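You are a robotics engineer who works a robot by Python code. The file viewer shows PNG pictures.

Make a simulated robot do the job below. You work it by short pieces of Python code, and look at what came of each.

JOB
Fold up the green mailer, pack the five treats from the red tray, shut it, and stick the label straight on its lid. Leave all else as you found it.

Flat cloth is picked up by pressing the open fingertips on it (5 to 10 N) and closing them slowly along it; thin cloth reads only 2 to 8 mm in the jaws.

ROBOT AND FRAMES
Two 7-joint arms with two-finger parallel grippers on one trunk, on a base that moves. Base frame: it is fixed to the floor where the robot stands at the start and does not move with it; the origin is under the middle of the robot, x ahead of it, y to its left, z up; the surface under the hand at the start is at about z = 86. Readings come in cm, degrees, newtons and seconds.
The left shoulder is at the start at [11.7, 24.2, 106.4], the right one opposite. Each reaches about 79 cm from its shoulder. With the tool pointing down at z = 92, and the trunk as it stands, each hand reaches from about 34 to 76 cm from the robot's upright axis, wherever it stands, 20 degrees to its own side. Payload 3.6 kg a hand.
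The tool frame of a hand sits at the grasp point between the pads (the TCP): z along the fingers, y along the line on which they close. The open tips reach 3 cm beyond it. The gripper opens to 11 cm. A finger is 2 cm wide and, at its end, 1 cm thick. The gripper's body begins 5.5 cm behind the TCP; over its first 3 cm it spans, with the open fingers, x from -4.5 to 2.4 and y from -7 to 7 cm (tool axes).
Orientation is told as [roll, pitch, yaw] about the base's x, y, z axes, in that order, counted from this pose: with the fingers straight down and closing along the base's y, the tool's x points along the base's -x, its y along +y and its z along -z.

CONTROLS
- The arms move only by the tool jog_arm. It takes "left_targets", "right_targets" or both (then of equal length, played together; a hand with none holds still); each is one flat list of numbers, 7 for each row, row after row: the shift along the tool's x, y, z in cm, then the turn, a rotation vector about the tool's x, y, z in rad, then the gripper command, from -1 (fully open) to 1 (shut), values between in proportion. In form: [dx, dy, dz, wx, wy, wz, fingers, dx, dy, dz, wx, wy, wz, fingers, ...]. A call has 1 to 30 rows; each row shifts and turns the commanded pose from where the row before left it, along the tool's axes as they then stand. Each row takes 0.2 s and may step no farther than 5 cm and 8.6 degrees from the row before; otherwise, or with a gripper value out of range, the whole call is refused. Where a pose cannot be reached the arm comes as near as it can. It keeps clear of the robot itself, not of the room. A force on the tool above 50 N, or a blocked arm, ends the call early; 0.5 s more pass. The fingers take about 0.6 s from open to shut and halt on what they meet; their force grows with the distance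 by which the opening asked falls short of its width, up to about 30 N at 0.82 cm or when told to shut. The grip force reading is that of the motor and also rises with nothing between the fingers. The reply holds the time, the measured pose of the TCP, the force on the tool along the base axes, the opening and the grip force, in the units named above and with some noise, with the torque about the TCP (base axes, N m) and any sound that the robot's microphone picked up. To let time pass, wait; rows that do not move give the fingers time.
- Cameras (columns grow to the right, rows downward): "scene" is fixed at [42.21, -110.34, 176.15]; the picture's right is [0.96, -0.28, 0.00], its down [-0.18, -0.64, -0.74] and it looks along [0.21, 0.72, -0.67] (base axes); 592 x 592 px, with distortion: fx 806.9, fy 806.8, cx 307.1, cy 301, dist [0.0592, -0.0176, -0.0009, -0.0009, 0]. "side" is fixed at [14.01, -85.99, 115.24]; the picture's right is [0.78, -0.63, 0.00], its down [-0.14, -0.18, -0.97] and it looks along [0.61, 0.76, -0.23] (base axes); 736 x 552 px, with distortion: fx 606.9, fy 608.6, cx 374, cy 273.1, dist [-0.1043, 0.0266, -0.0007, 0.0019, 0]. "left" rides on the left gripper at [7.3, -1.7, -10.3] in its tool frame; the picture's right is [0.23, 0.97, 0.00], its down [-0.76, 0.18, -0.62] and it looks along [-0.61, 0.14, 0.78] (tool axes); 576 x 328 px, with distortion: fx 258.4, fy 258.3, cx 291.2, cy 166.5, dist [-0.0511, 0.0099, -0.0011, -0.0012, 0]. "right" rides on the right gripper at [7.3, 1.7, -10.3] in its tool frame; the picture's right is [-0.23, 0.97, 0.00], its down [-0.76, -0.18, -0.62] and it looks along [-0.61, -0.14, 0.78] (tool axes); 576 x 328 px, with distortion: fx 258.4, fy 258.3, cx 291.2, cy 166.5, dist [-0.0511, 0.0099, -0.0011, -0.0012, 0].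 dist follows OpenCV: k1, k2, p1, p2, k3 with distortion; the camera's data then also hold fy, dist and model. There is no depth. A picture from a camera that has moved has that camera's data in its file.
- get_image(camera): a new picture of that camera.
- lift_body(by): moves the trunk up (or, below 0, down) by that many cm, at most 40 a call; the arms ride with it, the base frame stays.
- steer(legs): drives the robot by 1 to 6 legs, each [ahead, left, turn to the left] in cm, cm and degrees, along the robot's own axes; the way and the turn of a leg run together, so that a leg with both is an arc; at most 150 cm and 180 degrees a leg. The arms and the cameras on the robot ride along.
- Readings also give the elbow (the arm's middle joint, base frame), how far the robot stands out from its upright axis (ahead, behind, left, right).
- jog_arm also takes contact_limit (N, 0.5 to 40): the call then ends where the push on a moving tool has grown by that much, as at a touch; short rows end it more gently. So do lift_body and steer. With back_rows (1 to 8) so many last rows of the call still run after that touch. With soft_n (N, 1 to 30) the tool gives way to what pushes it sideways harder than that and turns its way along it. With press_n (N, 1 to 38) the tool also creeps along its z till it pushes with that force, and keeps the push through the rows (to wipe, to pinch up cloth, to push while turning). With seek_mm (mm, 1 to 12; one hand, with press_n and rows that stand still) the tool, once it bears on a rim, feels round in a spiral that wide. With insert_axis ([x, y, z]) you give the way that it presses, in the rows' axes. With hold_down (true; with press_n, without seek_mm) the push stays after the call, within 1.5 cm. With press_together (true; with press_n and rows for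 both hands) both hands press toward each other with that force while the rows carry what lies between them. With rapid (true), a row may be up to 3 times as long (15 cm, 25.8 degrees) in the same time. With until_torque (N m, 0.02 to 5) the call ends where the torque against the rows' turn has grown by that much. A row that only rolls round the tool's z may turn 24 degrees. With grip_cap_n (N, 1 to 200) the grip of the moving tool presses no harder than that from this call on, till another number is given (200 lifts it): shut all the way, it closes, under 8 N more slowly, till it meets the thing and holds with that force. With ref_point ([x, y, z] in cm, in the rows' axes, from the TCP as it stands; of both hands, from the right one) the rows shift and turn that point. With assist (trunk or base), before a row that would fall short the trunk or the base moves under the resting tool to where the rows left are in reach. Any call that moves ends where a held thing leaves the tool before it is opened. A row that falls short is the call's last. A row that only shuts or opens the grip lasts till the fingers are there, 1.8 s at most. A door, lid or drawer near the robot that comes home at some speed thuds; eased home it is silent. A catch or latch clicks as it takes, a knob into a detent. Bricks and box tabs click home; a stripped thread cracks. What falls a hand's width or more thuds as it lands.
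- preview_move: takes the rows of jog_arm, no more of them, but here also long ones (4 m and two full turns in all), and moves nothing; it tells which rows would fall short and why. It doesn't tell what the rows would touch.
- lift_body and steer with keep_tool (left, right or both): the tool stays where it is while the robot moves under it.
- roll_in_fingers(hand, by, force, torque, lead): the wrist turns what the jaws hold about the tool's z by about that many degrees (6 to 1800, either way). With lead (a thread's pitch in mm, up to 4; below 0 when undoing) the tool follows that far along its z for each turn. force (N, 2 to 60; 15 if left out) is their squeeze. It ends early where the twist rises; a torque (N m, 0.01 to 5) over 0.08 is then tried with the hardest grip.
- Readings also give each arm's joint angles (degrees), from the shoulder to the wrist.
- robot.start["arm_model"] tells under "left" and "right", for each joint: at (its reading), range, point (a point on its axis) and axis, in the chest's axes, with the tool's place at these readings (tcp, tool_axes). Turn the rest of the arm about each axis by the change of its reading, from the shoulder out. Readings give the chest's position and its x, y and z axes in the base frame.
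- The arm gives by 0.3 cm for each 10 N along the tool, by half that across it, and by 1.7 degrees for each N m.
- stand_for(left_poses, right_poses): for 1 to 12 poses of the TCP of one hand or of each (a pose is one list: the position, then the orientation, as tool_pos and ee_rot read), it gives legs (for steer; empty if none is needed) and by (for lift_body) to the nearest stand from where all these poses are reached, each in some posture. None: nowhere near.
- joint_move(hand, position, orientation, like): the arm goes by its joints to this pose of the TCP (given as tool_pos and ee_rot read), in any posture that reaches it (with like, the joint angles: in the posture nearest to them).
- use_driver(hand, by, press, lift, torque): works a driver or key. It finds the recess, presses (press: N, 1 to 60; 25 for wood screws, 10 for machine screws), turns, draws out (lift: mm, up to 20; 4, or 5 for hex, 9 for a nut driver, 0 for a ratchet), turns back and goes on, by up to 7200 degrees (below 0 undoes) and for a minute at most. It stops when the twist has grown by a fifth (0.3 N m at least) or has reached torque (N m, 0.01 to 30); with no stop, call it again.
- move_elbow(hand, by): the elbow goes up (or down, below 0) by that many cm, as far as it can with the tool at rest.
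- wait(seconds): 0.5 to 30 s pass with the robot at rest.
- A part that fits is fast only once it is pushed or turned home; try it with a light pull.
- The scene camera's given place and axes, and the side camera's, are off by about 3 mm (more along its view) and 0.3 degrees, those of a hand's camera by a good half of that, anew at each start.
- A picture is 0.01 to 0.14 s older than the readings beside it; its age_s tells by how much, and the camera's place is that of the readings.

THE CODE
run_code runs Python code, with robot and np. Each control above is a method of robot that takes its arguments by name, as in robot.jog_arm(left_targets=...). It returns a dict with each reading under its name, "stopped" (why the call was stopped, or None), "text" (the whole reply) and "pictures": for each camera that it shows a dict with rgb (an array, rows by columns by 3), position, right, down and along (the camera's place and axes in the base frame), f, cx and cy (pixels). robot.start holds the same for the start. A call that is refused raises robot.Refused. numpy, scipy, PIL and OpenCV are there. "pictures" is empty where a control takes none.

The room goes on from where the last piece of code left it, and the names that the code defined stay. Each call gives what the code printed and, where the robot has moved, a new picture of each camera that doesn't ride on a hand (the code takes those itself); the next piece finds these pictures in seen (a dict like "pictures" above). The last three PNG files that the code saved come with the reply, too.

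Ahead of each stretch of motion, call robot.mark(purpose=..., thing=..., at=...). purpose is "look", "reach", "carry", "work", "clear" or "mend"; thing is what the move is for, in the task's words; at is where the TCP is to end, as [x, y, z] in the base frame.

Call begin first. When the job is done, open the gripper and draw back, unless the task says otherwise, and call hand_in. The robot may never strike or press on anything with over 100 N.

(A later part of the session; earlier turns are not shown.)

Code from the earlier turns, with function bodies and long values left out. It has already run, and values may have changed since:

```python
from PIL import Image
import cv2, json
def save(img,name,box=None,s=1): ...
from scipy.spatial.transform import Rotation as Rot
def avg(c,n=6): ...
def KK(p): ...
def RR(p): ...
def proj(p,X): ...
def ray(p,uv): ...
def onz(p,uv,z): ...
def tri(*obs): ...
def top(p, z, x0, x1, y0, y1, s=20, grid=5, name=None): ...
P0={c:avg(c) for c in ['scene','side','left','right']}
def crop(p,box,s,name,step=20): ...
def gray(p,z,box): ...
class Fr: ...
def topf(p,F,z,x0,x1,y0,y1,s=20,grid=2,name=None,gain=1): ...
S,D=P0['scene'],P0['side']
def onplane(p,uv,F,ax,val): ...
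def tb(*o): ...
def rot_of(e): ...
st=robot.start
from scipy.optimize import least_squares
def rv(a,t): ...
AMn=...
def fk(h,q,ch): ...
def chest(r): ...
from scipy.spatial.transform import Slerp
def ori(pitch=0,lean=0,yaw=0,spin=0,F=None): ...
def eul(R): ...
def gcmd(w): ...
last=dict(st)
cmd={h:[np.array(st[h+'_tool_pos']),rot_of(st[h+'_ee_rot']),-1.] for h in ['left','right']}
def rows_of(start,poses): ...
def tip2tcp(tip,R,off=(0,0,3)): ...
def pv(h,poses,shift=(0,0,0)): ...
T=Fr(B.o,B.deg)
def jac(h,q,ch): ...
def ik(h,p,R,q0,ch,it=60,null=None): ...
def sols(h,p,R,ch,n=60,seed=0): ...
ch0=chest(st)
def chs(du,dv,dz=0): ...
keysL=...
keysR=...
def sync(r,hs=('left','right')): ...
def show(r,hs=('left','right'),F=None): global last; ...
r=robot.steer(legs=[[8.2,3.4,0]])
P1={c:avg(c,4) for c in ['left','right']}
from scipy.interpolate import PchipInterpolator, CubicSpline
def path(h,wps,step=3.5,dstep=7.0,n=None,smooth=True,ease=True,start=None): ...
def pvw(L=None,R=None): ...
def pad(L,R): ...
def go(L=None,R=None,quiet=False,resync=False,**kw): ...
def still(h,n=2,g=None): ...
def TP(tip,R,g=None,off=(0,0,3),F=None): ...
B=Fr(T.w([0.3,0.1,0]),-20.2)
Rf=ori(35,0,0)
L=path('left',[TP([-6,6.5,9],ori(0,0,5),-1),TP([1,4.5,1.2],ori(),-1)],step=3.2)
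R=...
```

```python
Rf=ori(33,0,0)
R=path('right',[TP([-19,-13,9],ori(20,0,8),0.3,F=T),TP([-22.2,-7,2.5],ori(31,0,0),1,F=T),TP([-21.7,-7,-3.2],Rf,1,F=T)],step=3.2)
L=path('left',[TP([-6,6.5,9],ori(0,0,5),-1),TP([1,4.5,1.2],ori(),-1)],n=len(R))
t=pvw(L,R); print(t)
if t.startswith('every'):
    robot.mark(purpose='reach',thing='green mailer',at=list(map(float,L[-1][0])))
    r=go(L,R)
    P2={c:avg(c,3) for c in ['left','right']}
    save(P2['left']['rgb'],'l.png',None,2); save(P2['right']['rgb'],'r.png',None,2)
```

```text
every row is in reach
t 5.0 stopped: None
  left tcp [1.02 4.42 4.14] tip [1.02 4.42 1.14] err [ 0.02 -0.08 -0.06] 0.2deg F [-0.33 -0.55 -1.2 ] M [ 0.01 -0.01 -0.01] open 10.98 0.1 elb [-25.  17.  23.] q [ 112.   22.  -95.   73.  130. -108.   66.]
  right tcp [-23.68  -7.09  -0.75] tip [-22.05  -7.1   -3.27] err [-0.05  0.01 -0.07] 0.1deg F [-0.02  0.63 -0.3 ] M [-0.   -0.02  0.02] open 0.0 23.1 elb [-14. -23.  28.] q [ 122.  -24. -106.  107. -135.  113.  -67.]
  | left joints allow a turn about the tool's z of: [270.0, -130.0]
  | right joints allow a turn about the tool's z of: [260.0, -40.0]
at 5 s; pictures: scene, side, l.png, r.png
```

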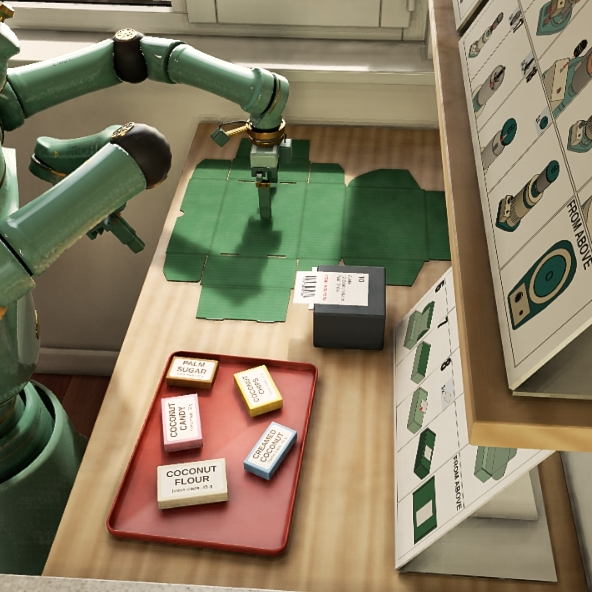

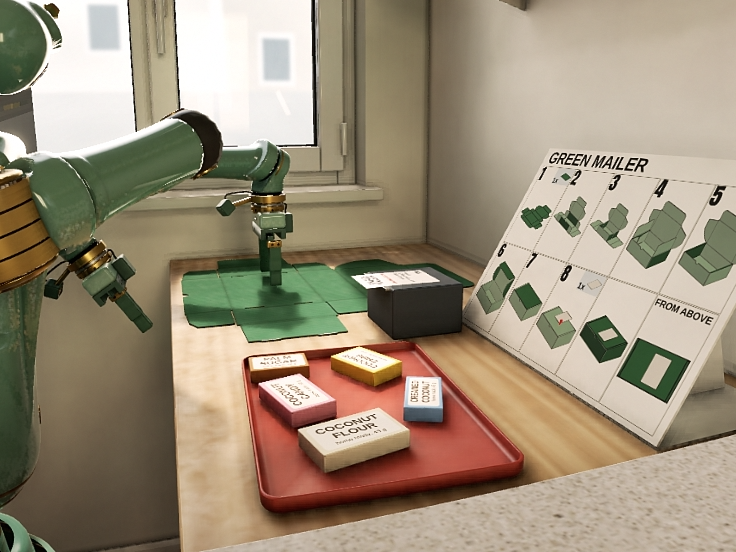

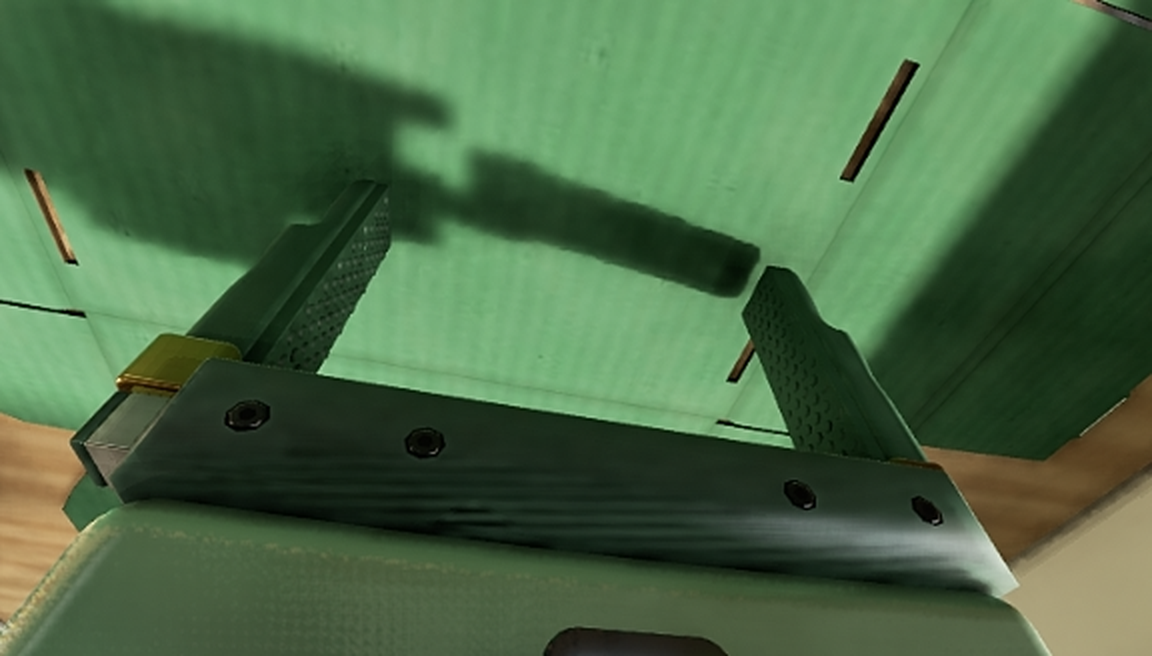

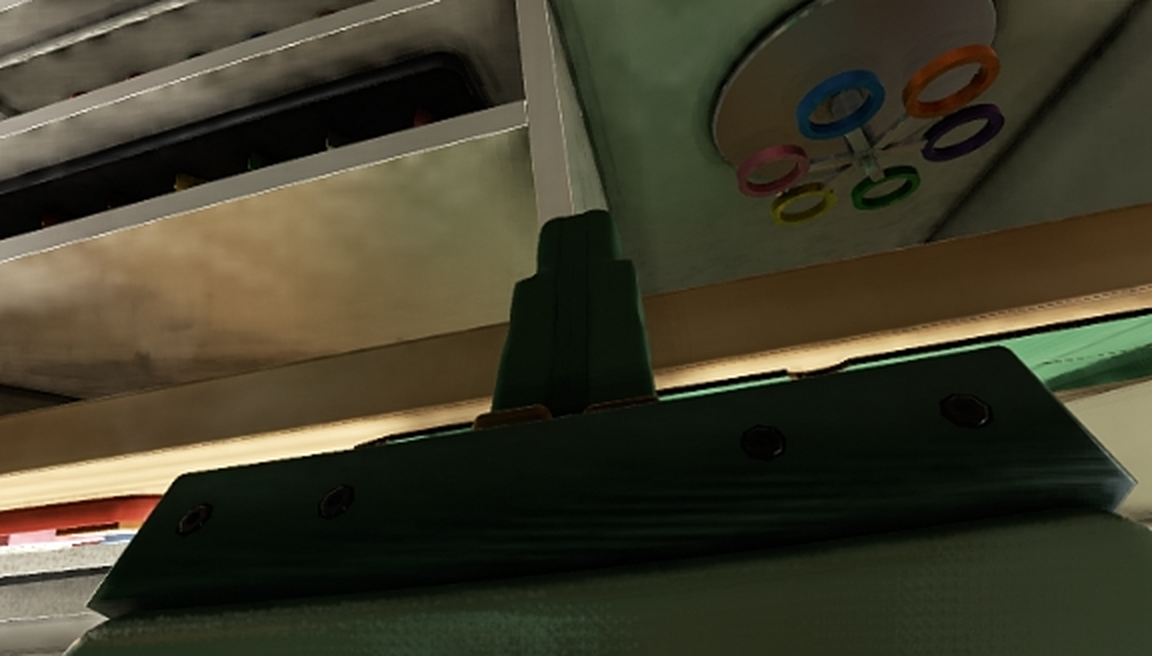

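```python
robot.mark(purpose='work',thing='green mailer',at=list(map(float,B.w([-5,4.5,3.1]))))
L=[TP([1,4.5,0.6],ori(),-1)]*2
r=go(L,press_n=6)
p0=cmd['left'][0].copy(); cmd['left'][1]=ori()
L=path('left',[(p0+B.R@np.array([-6,0,0]),ori(),-1)],step=1.2)
r=go(L,press_n=8,hold_down=True)
topf(avg('scene',3),T,0,-26,40,-36,40,14,name='a.png',gain=1.4)
topf(avg('left',3),T,0.1,-20,12,-22,26,26,name='b.png')
save(avg('right',3)['rgb'],'r.png',None,2)
```

```text
t 5.7 stopped: None
  left tcp [1.09 4.62 3.33] tip [1.1  4.62 0.33] err [ 0.09  0.12 -0.27] 0.3deg F [ 1.34 -0.46  5.8 ] M [0.11 0.02 0.04] open 10.97 0.2 elb [-25.  17.  23.] q [ 111.   22.  -95.   73.  129. -107.   65.]
  | left joints allow a turn about the tool's z of: [260.0, -130.0]
t 7.4 stopped: None
  left tcp [-4.97  4.47  3.32] tip [-4.95  4.47  0.32] err [-0.06 -0.15 -0.01] 0.4deg F [2.98 0.88 7.  ] M [ 0.09 -0.03 -0.01] open 10.97 0.0 elb [-28.  21.  24.] q [ 113.   32.  -96.   93.  128. -105.   74.]
  | left joints allow a turn about the tool's z of: [280.0, -130.0]
at 7 s; pictures: scene, side, a.png, b.png, r.png
```

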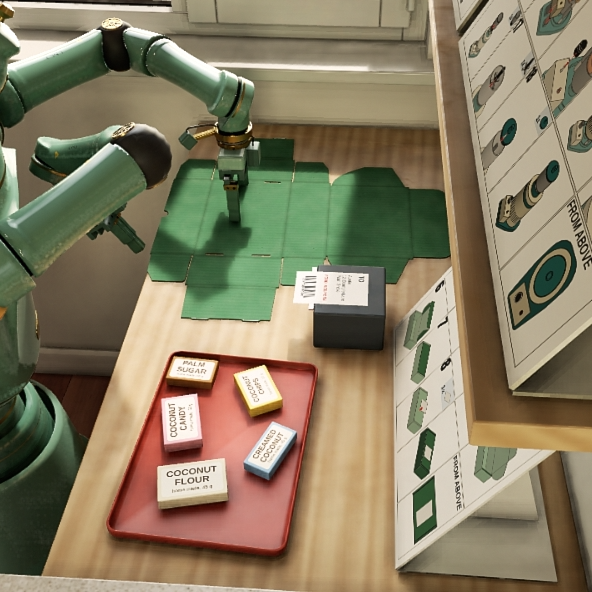

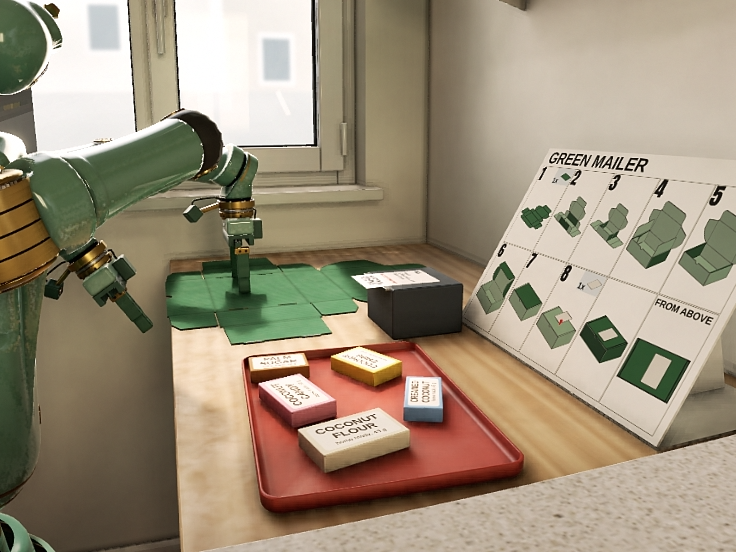

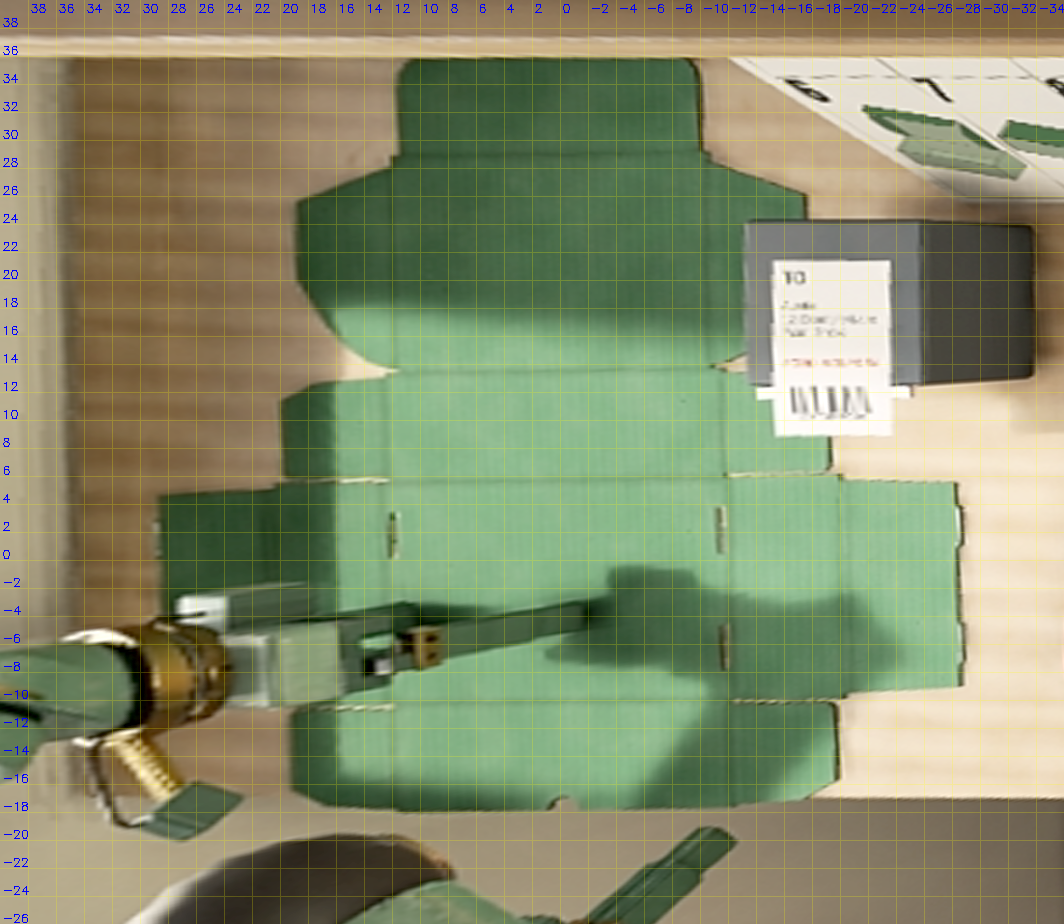

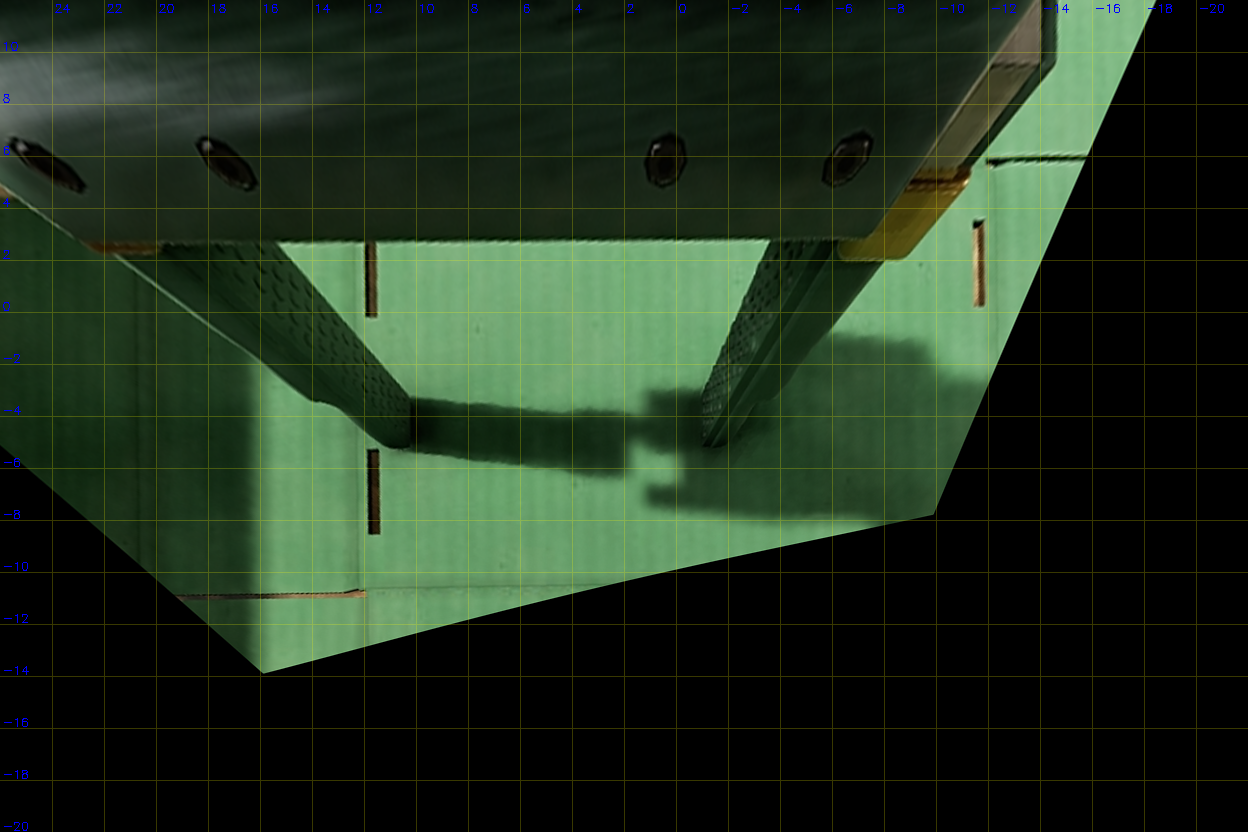

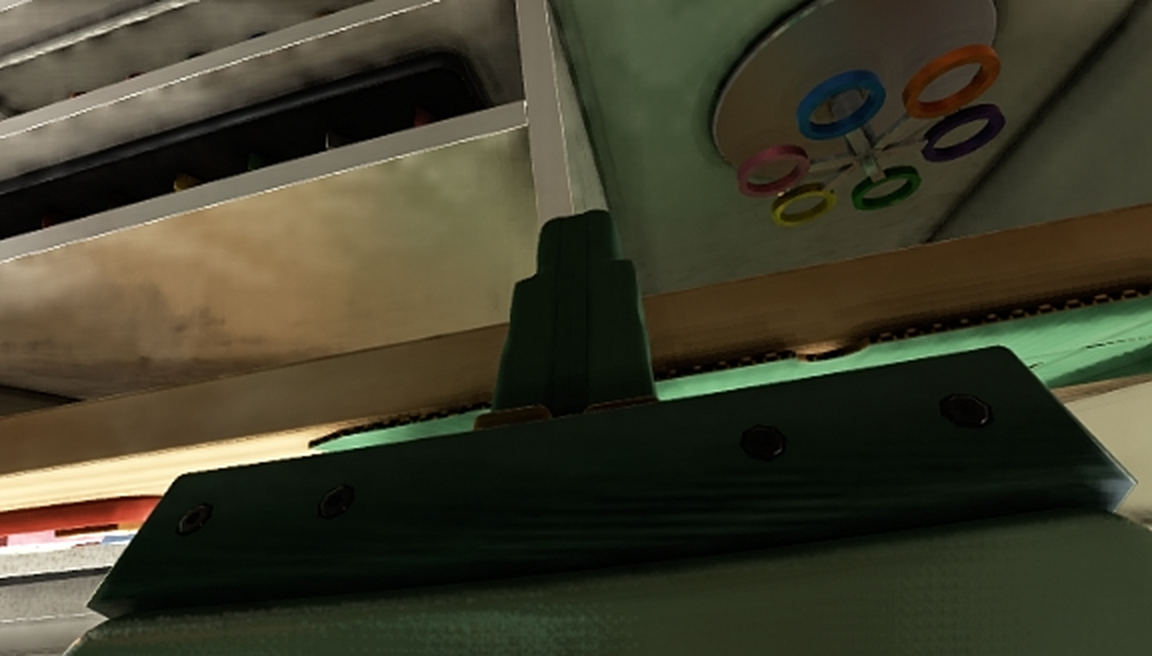

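```python
def toolcam(p,r,h):
    R=rot_of(r[h+'_ee_rot']); t=np.array(r[h+'_tool_pos']); q=dict(p)
    q['position']=R.T@(p['position']-t)
    for k in ['right','down','along']: q[k]=R.T@p[k]
    return q
TC={h:toolcam(P0[h],st,h) for h in ['left','right']}
ims=[]
for h in ['left','right']:
    print(h,TC[h]['position'],TC[h]['along'])
    row=[]
    for sy in [-1,1]:
        pts=np.array([[1,5.5*sy,0],[1,5.5*sy,3],[-1,5.5*sy,3],[-1,5.5*sy,0]],float)
        u=proj(TC[h],pts); c=u[1:3].mean(0).round().astype(int)
        box=(c[0]-25,c[1]-25,c[0]+25,c[1]+25); s=12
        im=np.array(Image.fromarray((255*(P0[h]['rgb']/255.)**.7).astype(np.uint8)).crop(box).resize((600,600),Image.BICUBIC))
        cv2.polylines(im,[((u-box[:2]+.5)*s).astype(np.int32)],False,(255,0,0),1)
        print(sy,box,u[1],u[2]); row.append(im)
    ims.append(np.hstack(row))
Image.fromarray(np.vstack(ims)).save('a.png')
```

```text
left [  7.33  -1.68 -10.26] [-0.61  0.14  0.78]
-1 (np.int64(169), np.int64(80), np.int64(219), np.int64(130)) [194.13  88.76] [193.99 121.16]
1 (np.int64(352), np.int64(118), np.int64(402), np.int64(168)) [384.22 129.48] [370.47 155.89]
right [  7.35   1.63 -10.24] [-0.61 -0.14  0.78]
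-1 (np.int64(180), np.int64(118), np.int64(230), np.int64(168)) [198.14 130.23] [211.96 156.69]
1 (np.int64(363), np.int64(81), np.int64(413), np.int64(131)) [388.38  89.65] [388.52 121.95]
at 7 s; pictures: a.png
```

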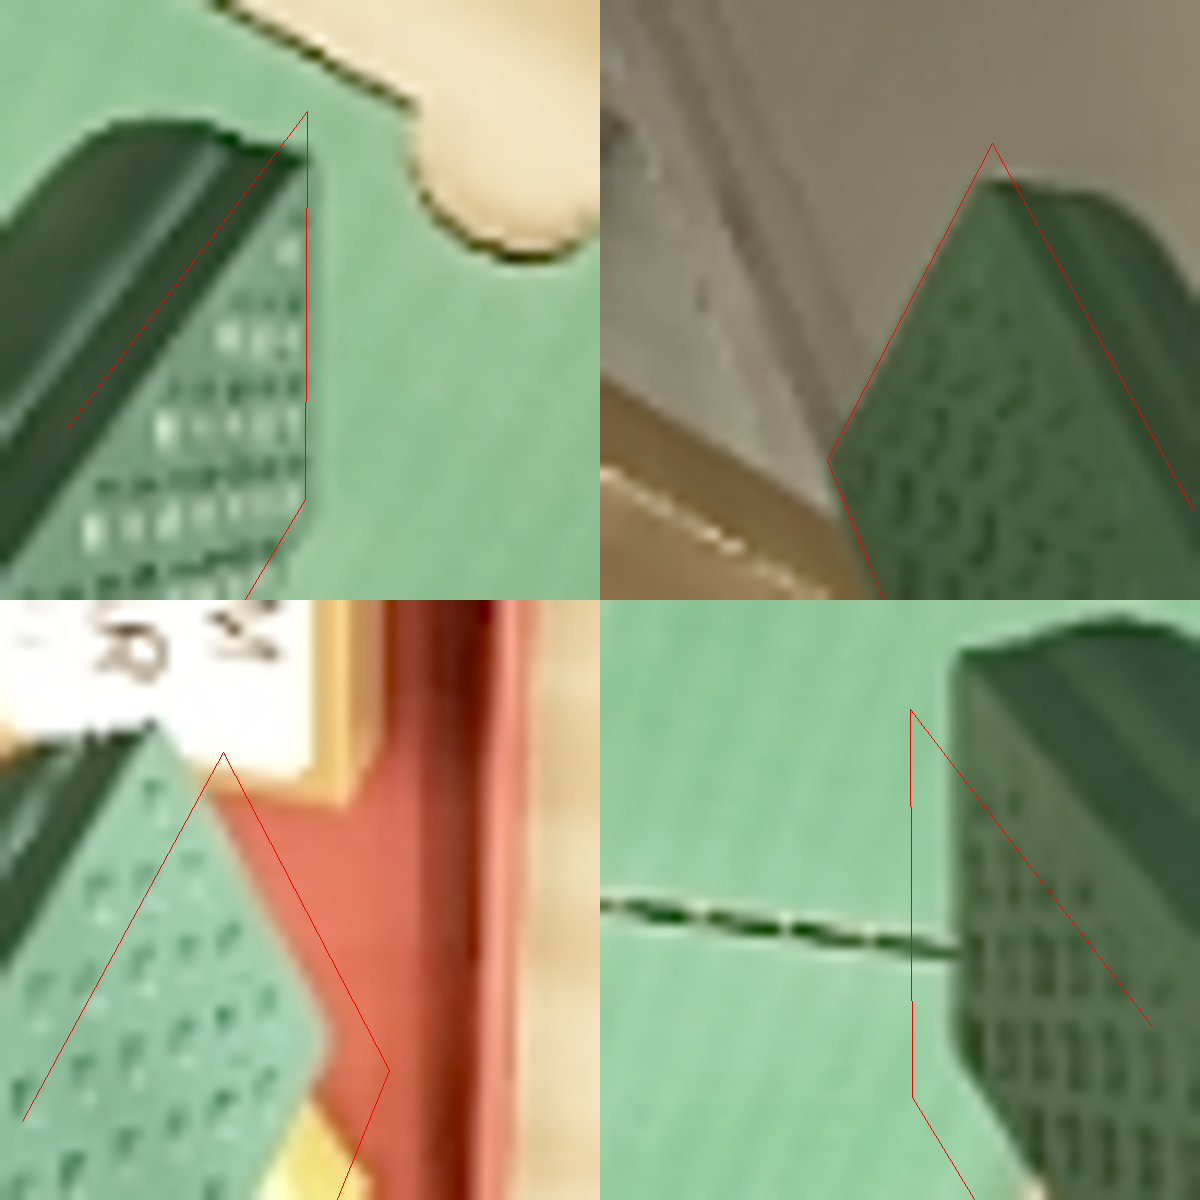

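```python
def corr(p,x):
    q=dict(p); Rc=RR(p); q['position']=p['position']+Rc.T@x[:3]
    Rn=Rot.from_rotvec(x[3:6]).as_matrix()@Rc
    q['right'],q['down'],q['along']=Rn; return q
def m2p(p,u,v,z=0): return proj(p,T.w([u,v,z]))
obs=[]
def add(c,p,d,raw=False):
    for k,x in d.items(): obs.append((c,p,k,np.array(x,float) if raw else m2p(p,x[1],x[0])))
add('left',P0['left'],dict(LF=(11.62,-3.85),RF=(-11.77,-3.77),RB=(-11.77,4.62),FL=(11.96,-15.42),FR=(-12.15,-15.35)))
add('right',P0['right'],dict(LF=(12.38,-4.0),RB=(-11.5,4.38),FR=(-11.92,-15.92),WRB=(-28.58,7.35),WRF=(-28.58,-7.42)))
add('left',P1['left'],dict(LB=(11.64,4.77),LF=(11.64,-3.68),RB=(-11.73,4.73),RF=(-11.68,-3.68),FL=(12.05,-15.23),WLF=(28.32,-6.86)))
add('right',P1['right'],dict(LF=(12.2,-4.07),RB=(-11.67,4.33),RF=(-11.6,-4.13),WRB=(-28.73,7.4),WRF=(-28.6,-7.4)))
add('scene',S,dict(LF=(246,180.75),LB=(287.5,182.5),RF=(229.25,253.5),RB=(275.75,255.5),WRF=(195.75,316.75),WRB=(284.75,321),WLF=(241.25,137.75),WLB=(309.5,139.75)),True)
add('side',D,dict(RF=(254.25,306.75),RB=(303,302.5),LF=(236.75,276),LB=(278.75,272.25),WRF=(248.25,341.25),WRB=(347,330.75)),True)
add('left',P2['left'],dict(LF=(439,60),RF=(25,108)),True)
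padobs={'left':[(194.2,92.7),(194.8,122.8),(383.3,132.6),(370.6,156.7)],'right':[(192.5,127.7),(207.1,154.0),(391.9,85.1),(391.7,117.6)]}
ties=[((385,267),(428,266)),((385,315),(462,283)),((313,312),(392,289)),((296,270.5),(350,275.5)),((292.5,302.5),(366.5,288)),((367.5,305),(439.5,280.5)),((368,273.5),(419,269.5)),((380,26),(320,170)),((198,122),(170,260)),((396,570),(657,448))]
cams=['left','right','scene','side']
def resid(x):
    C={c:x[6*i:6*i+6] for i,c in enumerate(cams)}
    u0,v0,yaw,z,sv,su,fu,fv,wv,wu,pw=x[24:35]
    F=Fr(T.w([u0,v0,z]),T.deg+yaw)
    M=dict(LF=(-su,sv),LB=(su,sv),RF=(-su,-sv),RB=(su,-sv),FL=(-fu,fv),FR=(-fu,-fv),WRF=(-wu,-wv),WRB=(wu,-wv),WLF=(-wu,wv),WLB=(wu,wv))
    e=[]
    for c,p,k,uv in obs: e+=list((proj(corr(p,C[c]),F.w([*M[k],0]))-uv)/0.6)
    for h in padobs:
        e+=list(((proj(corr(TC[h],C[h]),np.array([[pw,-5.5,3],[-pw,-5.5,3],[pw,5.5,3],[-pw,5.5,3]]))-padobs[h])/0.8).ravel())
    for a,b in ties: e.append(tri((corr(S,C['scene']),a),(corr(D,C['side']),b))[1][0]/0.1)
    # fingertips at the start in the side picture
    for h,q,uv in [('right',[-1,-6.5,3],(206,202.7)),('right',[1,-5.5,3],(187.8,204)),('right',[-1,5.5,3],(170.2,195.8)),('left',[-1,-6.5,3],(132.6,197)),('left',[-1,5.5,3],(112.6,192))]:
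        e+=list((proj(corr(D,C['side']),np.array(st[h+'_tool_pos'])+rot_of(st[h+'_ee_rot'])@np.array(q))-uv)/1.0)
    for c in cams:
        k=0.6 if c in('left','right') else 1
        e+=list(C[c][:3]/(np.array([.3,.3,.7])*k))+list(C[c][3:]/np.radians(.3*k))
    e.append((z-0.32)/0.08)
    return np.array(e)
x0=np.r_[np.zeros(24),0.3,0,0,0.3,11.7,4.2,15.7,12.05,28.4,7.4,0.97]
sol=least_squares(resid,x0,loss='soft_l1'); x=sol.x
CAL={c:x[6*i:6*i+6] for i,c in enumerate(cams)}
for c in cams: print(c,CAL[c][:3],np.degrees(CAL[c][3:]))
print(x[24:],np.sqrt(np.mean(sol.fun**2)))
def pic(c,n=3): return corr(avg(c,n),CAL[c])
Sc,Dc=corr(S,CAL['scene']),corr(D,CAL['side'])
topf(corr(P1['left'],CAL['left']),T,0.17,-21,-5,-10,32,30,name='a.png',grid=1)
topf(pic('left'),T,0.32,-14,8,-18,22,30,name='b.png',grid=1)
topf(pic('scene'),T,0.32,-22,38,-32,32,18,name='c.png',gain=1.4)
```

```text
left [-0.3  -0.15 -0.34] [ 0.27 -0.99 -0.1 ]
right [0.11 0.03 0.7 ] [0.23 0.04 0.2 ]
scene [ 0.1   0.14 -1.63] [ 0.08  0.03 -0.02]
side [ 0.28 -0.03 -2.05] [ 0.3  -0.39  0.01]
[ 0.56  0.29  0.08 -0.34 11.77  4.22 15.98 12.17 28.75  7.42  0.95] 24.66578526760613
at 7 s; pictures: a.png, b.png, c.png
```

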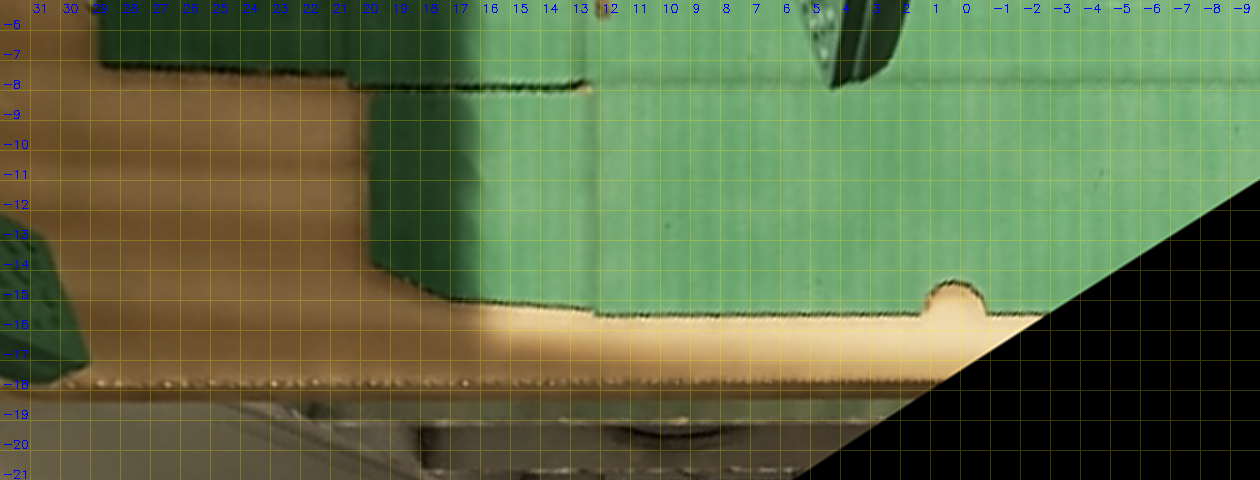

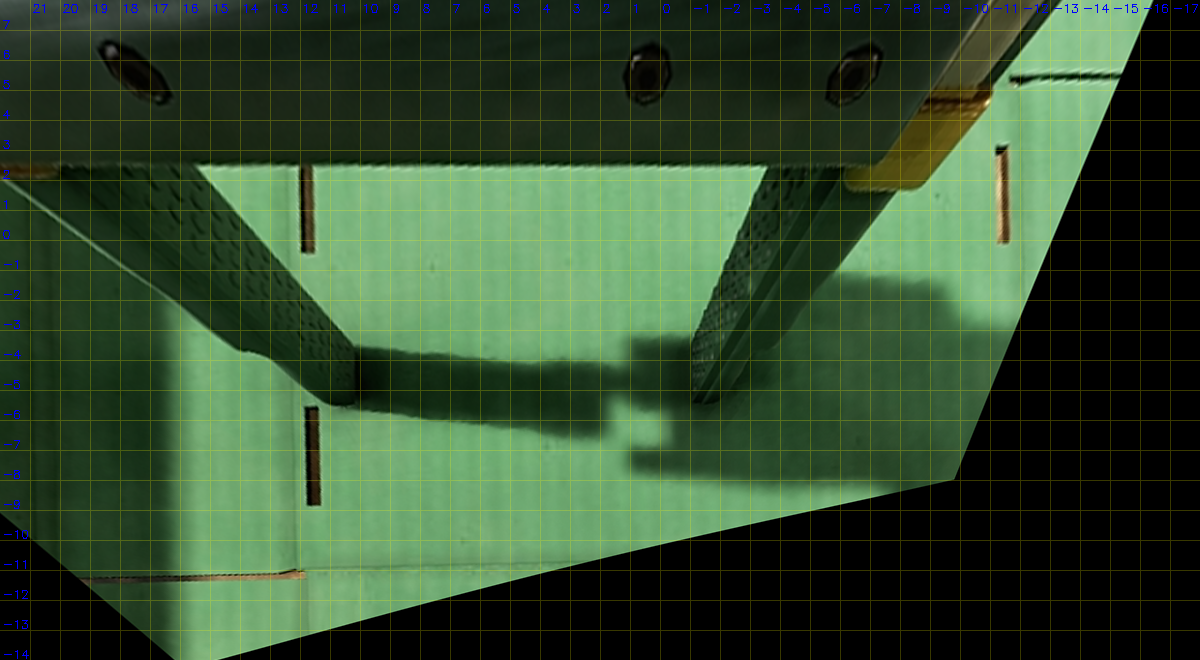

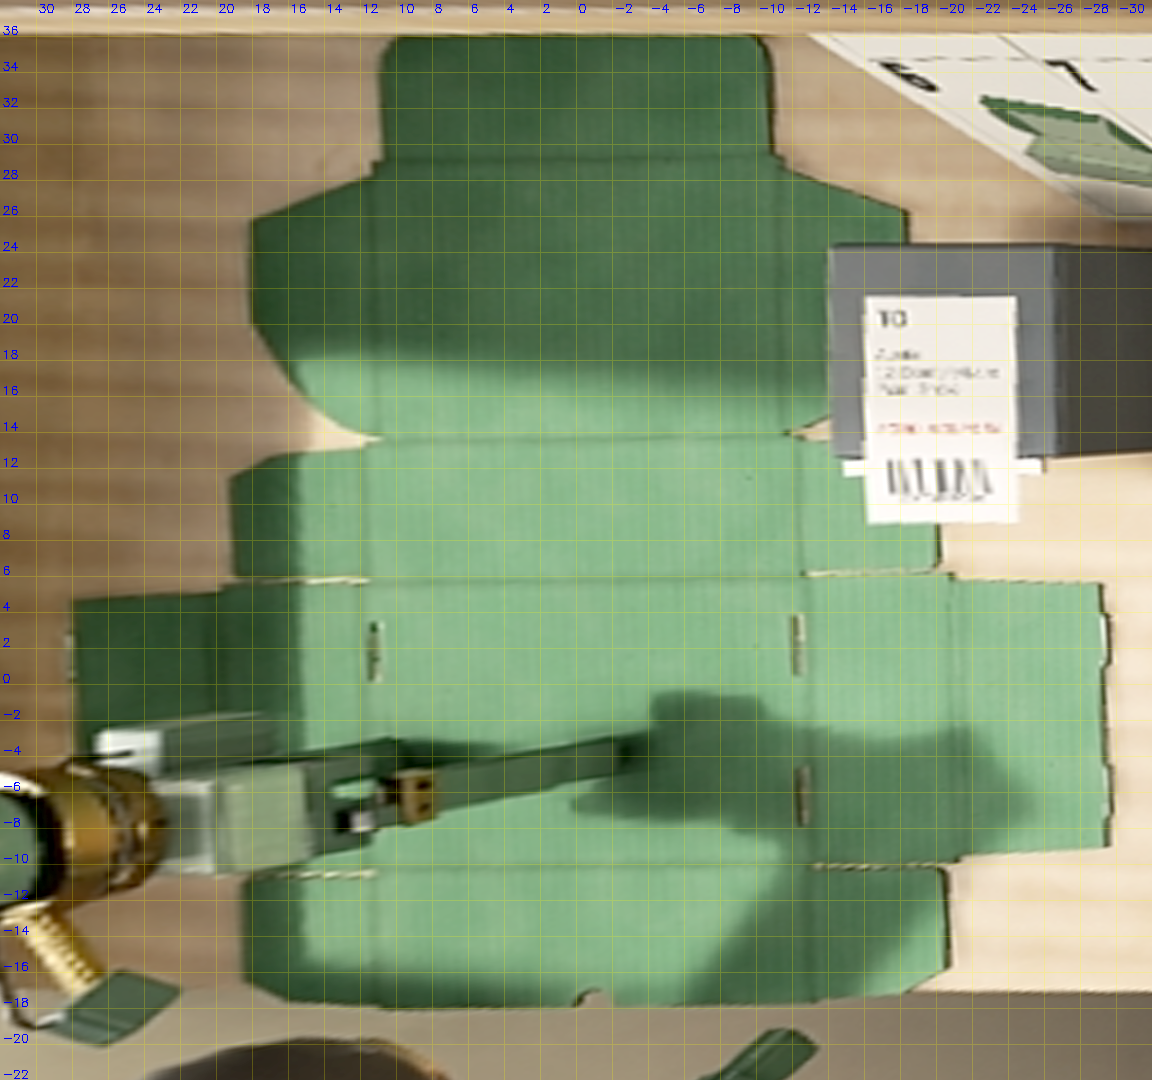

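```python
obs[-1]=(obs[-1][0],obs[-1][1],'RB',obs[-1][3])
def resid(x,verbose=False):
    C={c:x[6*i:6*i+6] for i,c in enumerate(cams)}
    u0,v0,yaw,z,sv,su,fu,fv,wv,wu,pw,tl=x[24:36]
    F=Fr(T.w([u0,v0,z]),T.deg+yaw)
    M=dict(LF=(-su,sv),LB=(su,sv),RF=(-su,-sv),RB=(su,-sv),FL=(-fu,fv),FR=(-fu,-fv),WRF=(-wu,-wv),WRB=(wu,-wv),WLF=(-wu,wv),WLB=(wu,wv))
    e=[]
    for c,p,k,uv in obs:
        d=proj(corr(p,C[c]),F.w([*M[k],0]))-uv; e+=list(d/0.6)
        if verbose and np.abs(d).max()>1: print(c,k,d)
    for h in padobs:
        d=proj(corr(TC[h],C[h]),np.array([[pw,-5.5,tl],[-pw,-5.5,tl],[pw,5.5,tl],[-pw,5.5,tl]]))-padobs[h]
        e+=list((d/0.8).ravel())
        if verbose: print(h,d.ravel())
    for a,b in ties: e.append(tri((corr(S,C['scene']),a),(corr(D,C['side']),b))[1][0]/0.1)
    for h,q,uv in [('right',[-1,-6.4,tl],(206,202.7)),('right',[1,-5.5,tl],(187.8,204)),('right',[-1,5.5,tl],(170.2,195.8)),('left',[-1,-6.4,tl],(132.6,197)),('left',[-1,5.5,tl],(112.6,192))]:
        d=proj(corr(D,C['side']),np.array(st[h+'_tool_pos'])+rot_of(st[h+'_ee_rot'])@np.array(q))-uv; e+=list(d/1.0)
        if verbose: print('tip',d)
    for c in cams:
        k=0.6 if c in('left','right') else 1
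        e+=list(C[c][:3]/(np.array([.3,.3,.7])*k))+list(C[c][3:]/np.radians(.3*k))
    e.append((z-(3.32-tl))/0.08); e.append((tl-3)/0.15)
    return np.array(e)
x0=np.r_[np.zeros(24),0.3,0,0,0.3,11.7,4.2,15.7,12.05,28.4,7.4,0.97,3]
sol=least_squares(resid,x0,loss='soft_l1'); x=sol.x; resid(x,True)
CAL={c:x[6*i:6*i+6] for i,c in enumerate(cams)}
for c in cams: print(c,CAL[c][:3],np.degrees(CAL[c][3:]))
print(x[24:],np.sqrt(np.mean(sol.fun**2)))
Sc,Dc=corr(S,CAL['scene']),corr(D,CAL['side'])
zt=x[27]
topf(corr(P1['left'],CAL['left']),T,zt-.15,-21,-5,-10,32,30,name='a.png',grid=1)
topf(pic('left'),T,zt,-14,8,-18,22,30,name='b.png',grid=1)
topf(pic('scene'),T,zt,-22,38,-32,32,18,name='c.png',gain=1.4)
```

```text
side LF [ 1.55 -0.05]
left [ 0.87 -0.36  0.05 -0.33 -0.32 -0.34 -0.43  0.16]
right [ 0.29 -0.03 -0.4  -0.03 -0.11  0.27 -0.1   0.1 ]
tip [-0.46  0.31]
tip [-0.72 -0.32]
tip [-0.16 -0.58]
tip [ 0.08 -0.29]
tip [ 0.24 -0.29]
left [-0.03 -0.08 -0.13] [-0.08 -0.08 -0.03]
right [0.08 0.09 0.69] [-0.04 -0.05  0.14]
scene [-0.2  -0.03  0.05] [ 0.01  0.16 -0.16]
side [-0.01 -0.08 -0.39] [ 0.19 -0.21 -0.07]
[ 0.13 -0.09 -0.    0.17 11.63  4.17 15.71 12.04 28.33  7.29  0.94  3.01] 0.6740691001283673
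at 7 s; pictures: a.png, b.png, c.png
```

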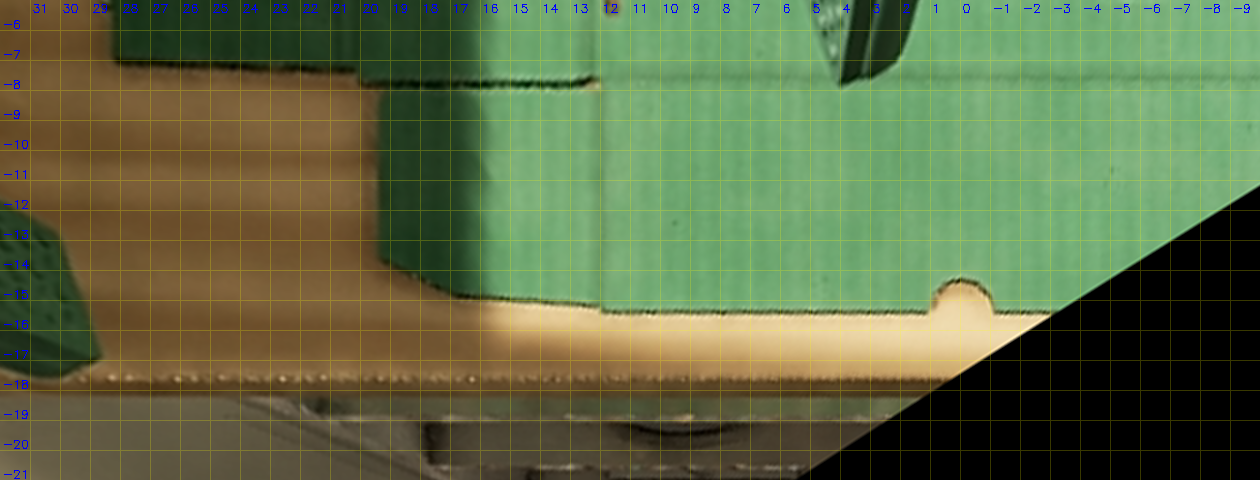

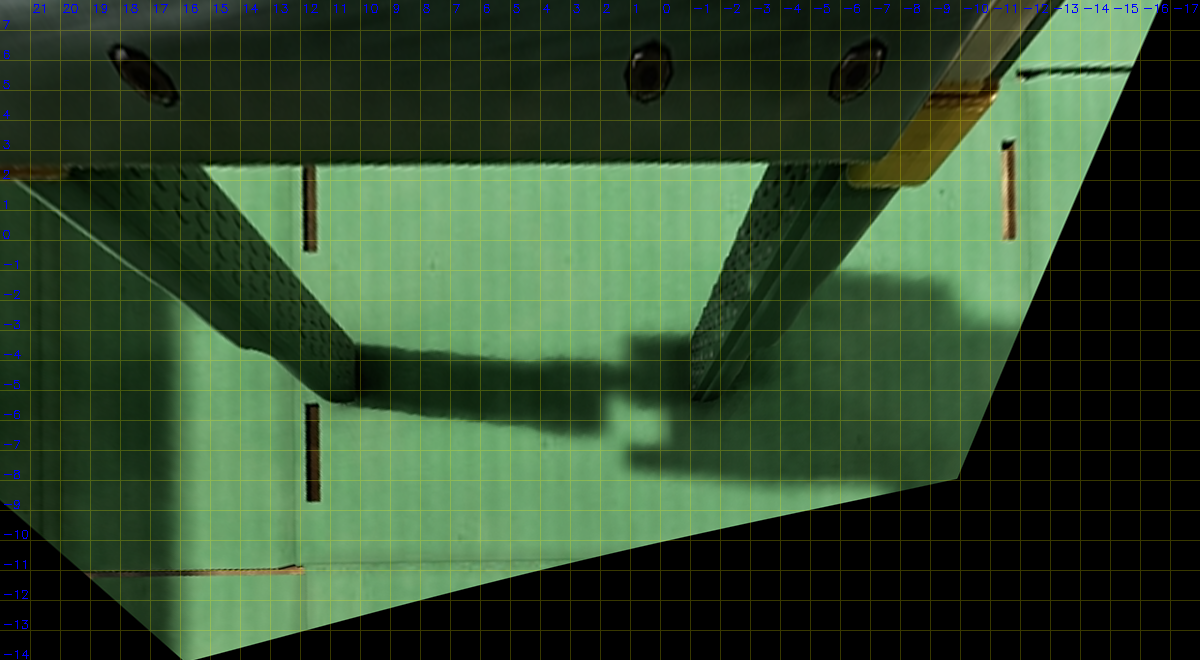

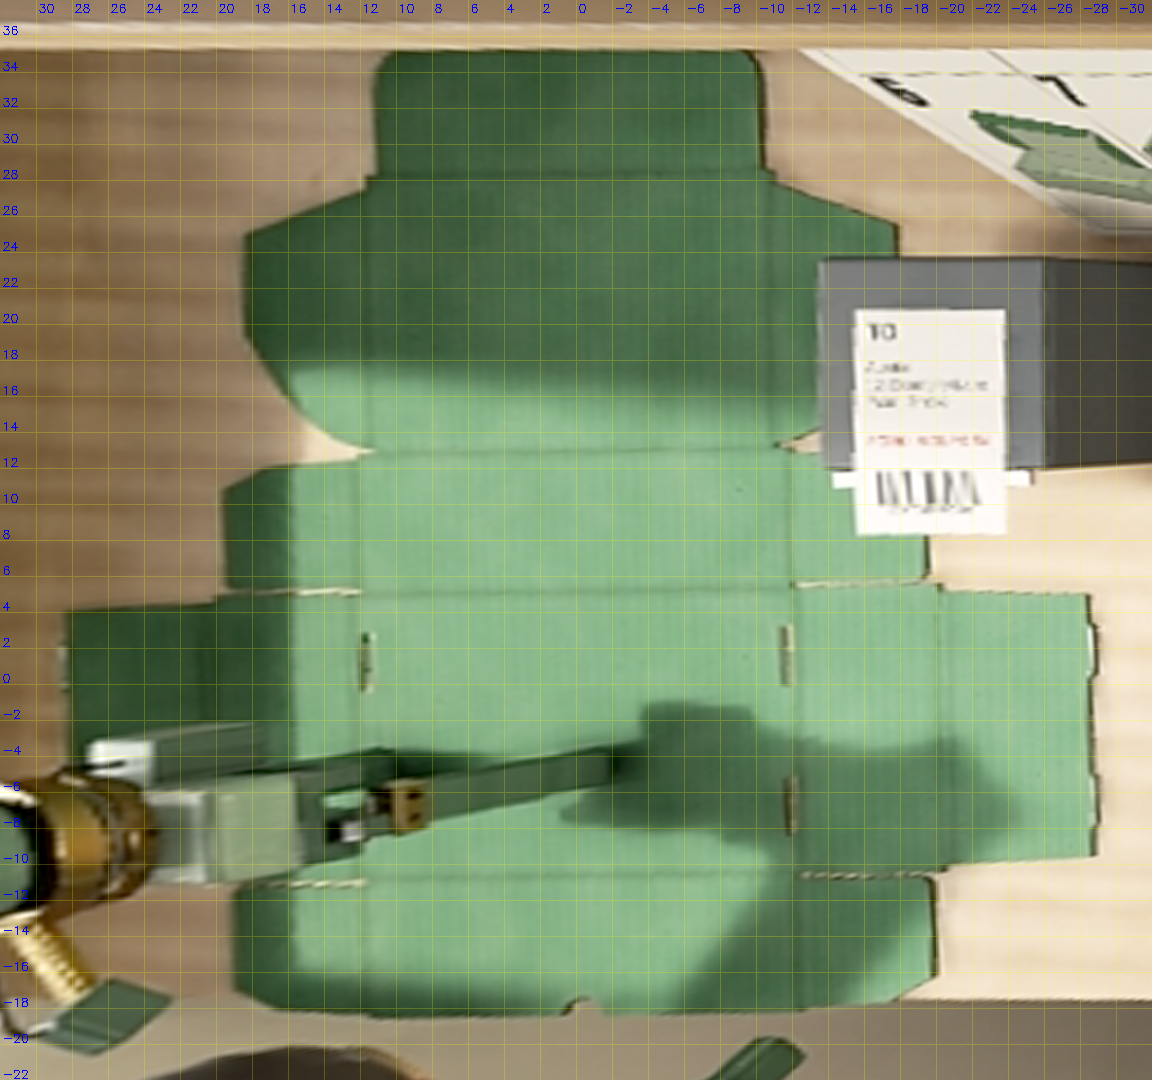

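```python
B=Fr(T.w([-2.72,0.1,0.1]),T.deg+0.85)
a=30; Rf=ori(a); sa,ca=np.sin(np.radians(a)),np.cos(np.radians(a))
CO=(-1,0,3)
def fw(th,s,v=-8.6):
    t=np.radians(th)
    if th<=90-a: u,z=-7.9-7.8*np.cos(t)+s*sa, 7.8*np.sin(t)-s*ca
    else: r_=7.8-s; u,z=-7.9-r_*np.cos(t), r_*np.sin(t)
    return TP([u,v,z],Rf,1,off=CO)
p_in=fw(0,0.8); print(T.l(p_in[0]+Rf@np.array(CO)))
pre=(p_in[0]+B.R@np.array([-0.1,0,-1.0]),Rf,1)
wps=[fw(0,0.8),fw(7,0.85),fw(15,1.3),fw(25,1.7)]+[fw(t,1.8) for t in [37,48,60,72,84,96,108]]
R1=path('right',[pre],step=1.6)
R2=path('right',wps,step=1.0,start=list(R1[-1]))
R=R1+R2+[R2[-1]]*3
t=pvw(None,R[:30]); print(len(R),t)
if t.startswith('every'):
    robot.mark(purpose='work',thing='green mailer front wall',at=list(map(float,R[-1][0])))
    r=go(None,R); show(r,['left'])
    crop(pic('side'),(120,190,420,360),4,'a.png')
    save(avg('right',2)['rgb'],'r.png',None,2)
```

```text
[-17.89  -8.73  -0.59]
22 every row is in reach
t 11.9 stopped: None
  right tcp [-8.6  -8.72  7.96] tip [-7.1  -8.73  5.36] err [-0.18 -0.12  0.16] 0.2deg F [-5.03 -0.18  1.6 ] M [0.05 0.1  0.05] open 0.0 23.8 elb [ -8. -34.  33.] q [ 131.   -2. -102.  107. -128.  107.  -88.]
  | right joints allow a turn about the tool's z of: [280.0, -90.0]
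t 11.9 stopped: None
  left tcp [-1.9   4.32  3.25] tip [-1.89  4.33  0.25] err [-0.01 -0.17  0.03] 0.5deg F [2.01 0.6  8.6 ] M [ 0.04 -0.03  0.1 ] open 10.97 0.1 elb [-28.  21.  24.] q [ 113.   32.  -96.   93.  129. -105.   74.]
  | right joints allow a turn about the tool's z of: [280.0, -90.0]
at 12 s; pictures: scene, side, a.png, r.png
```

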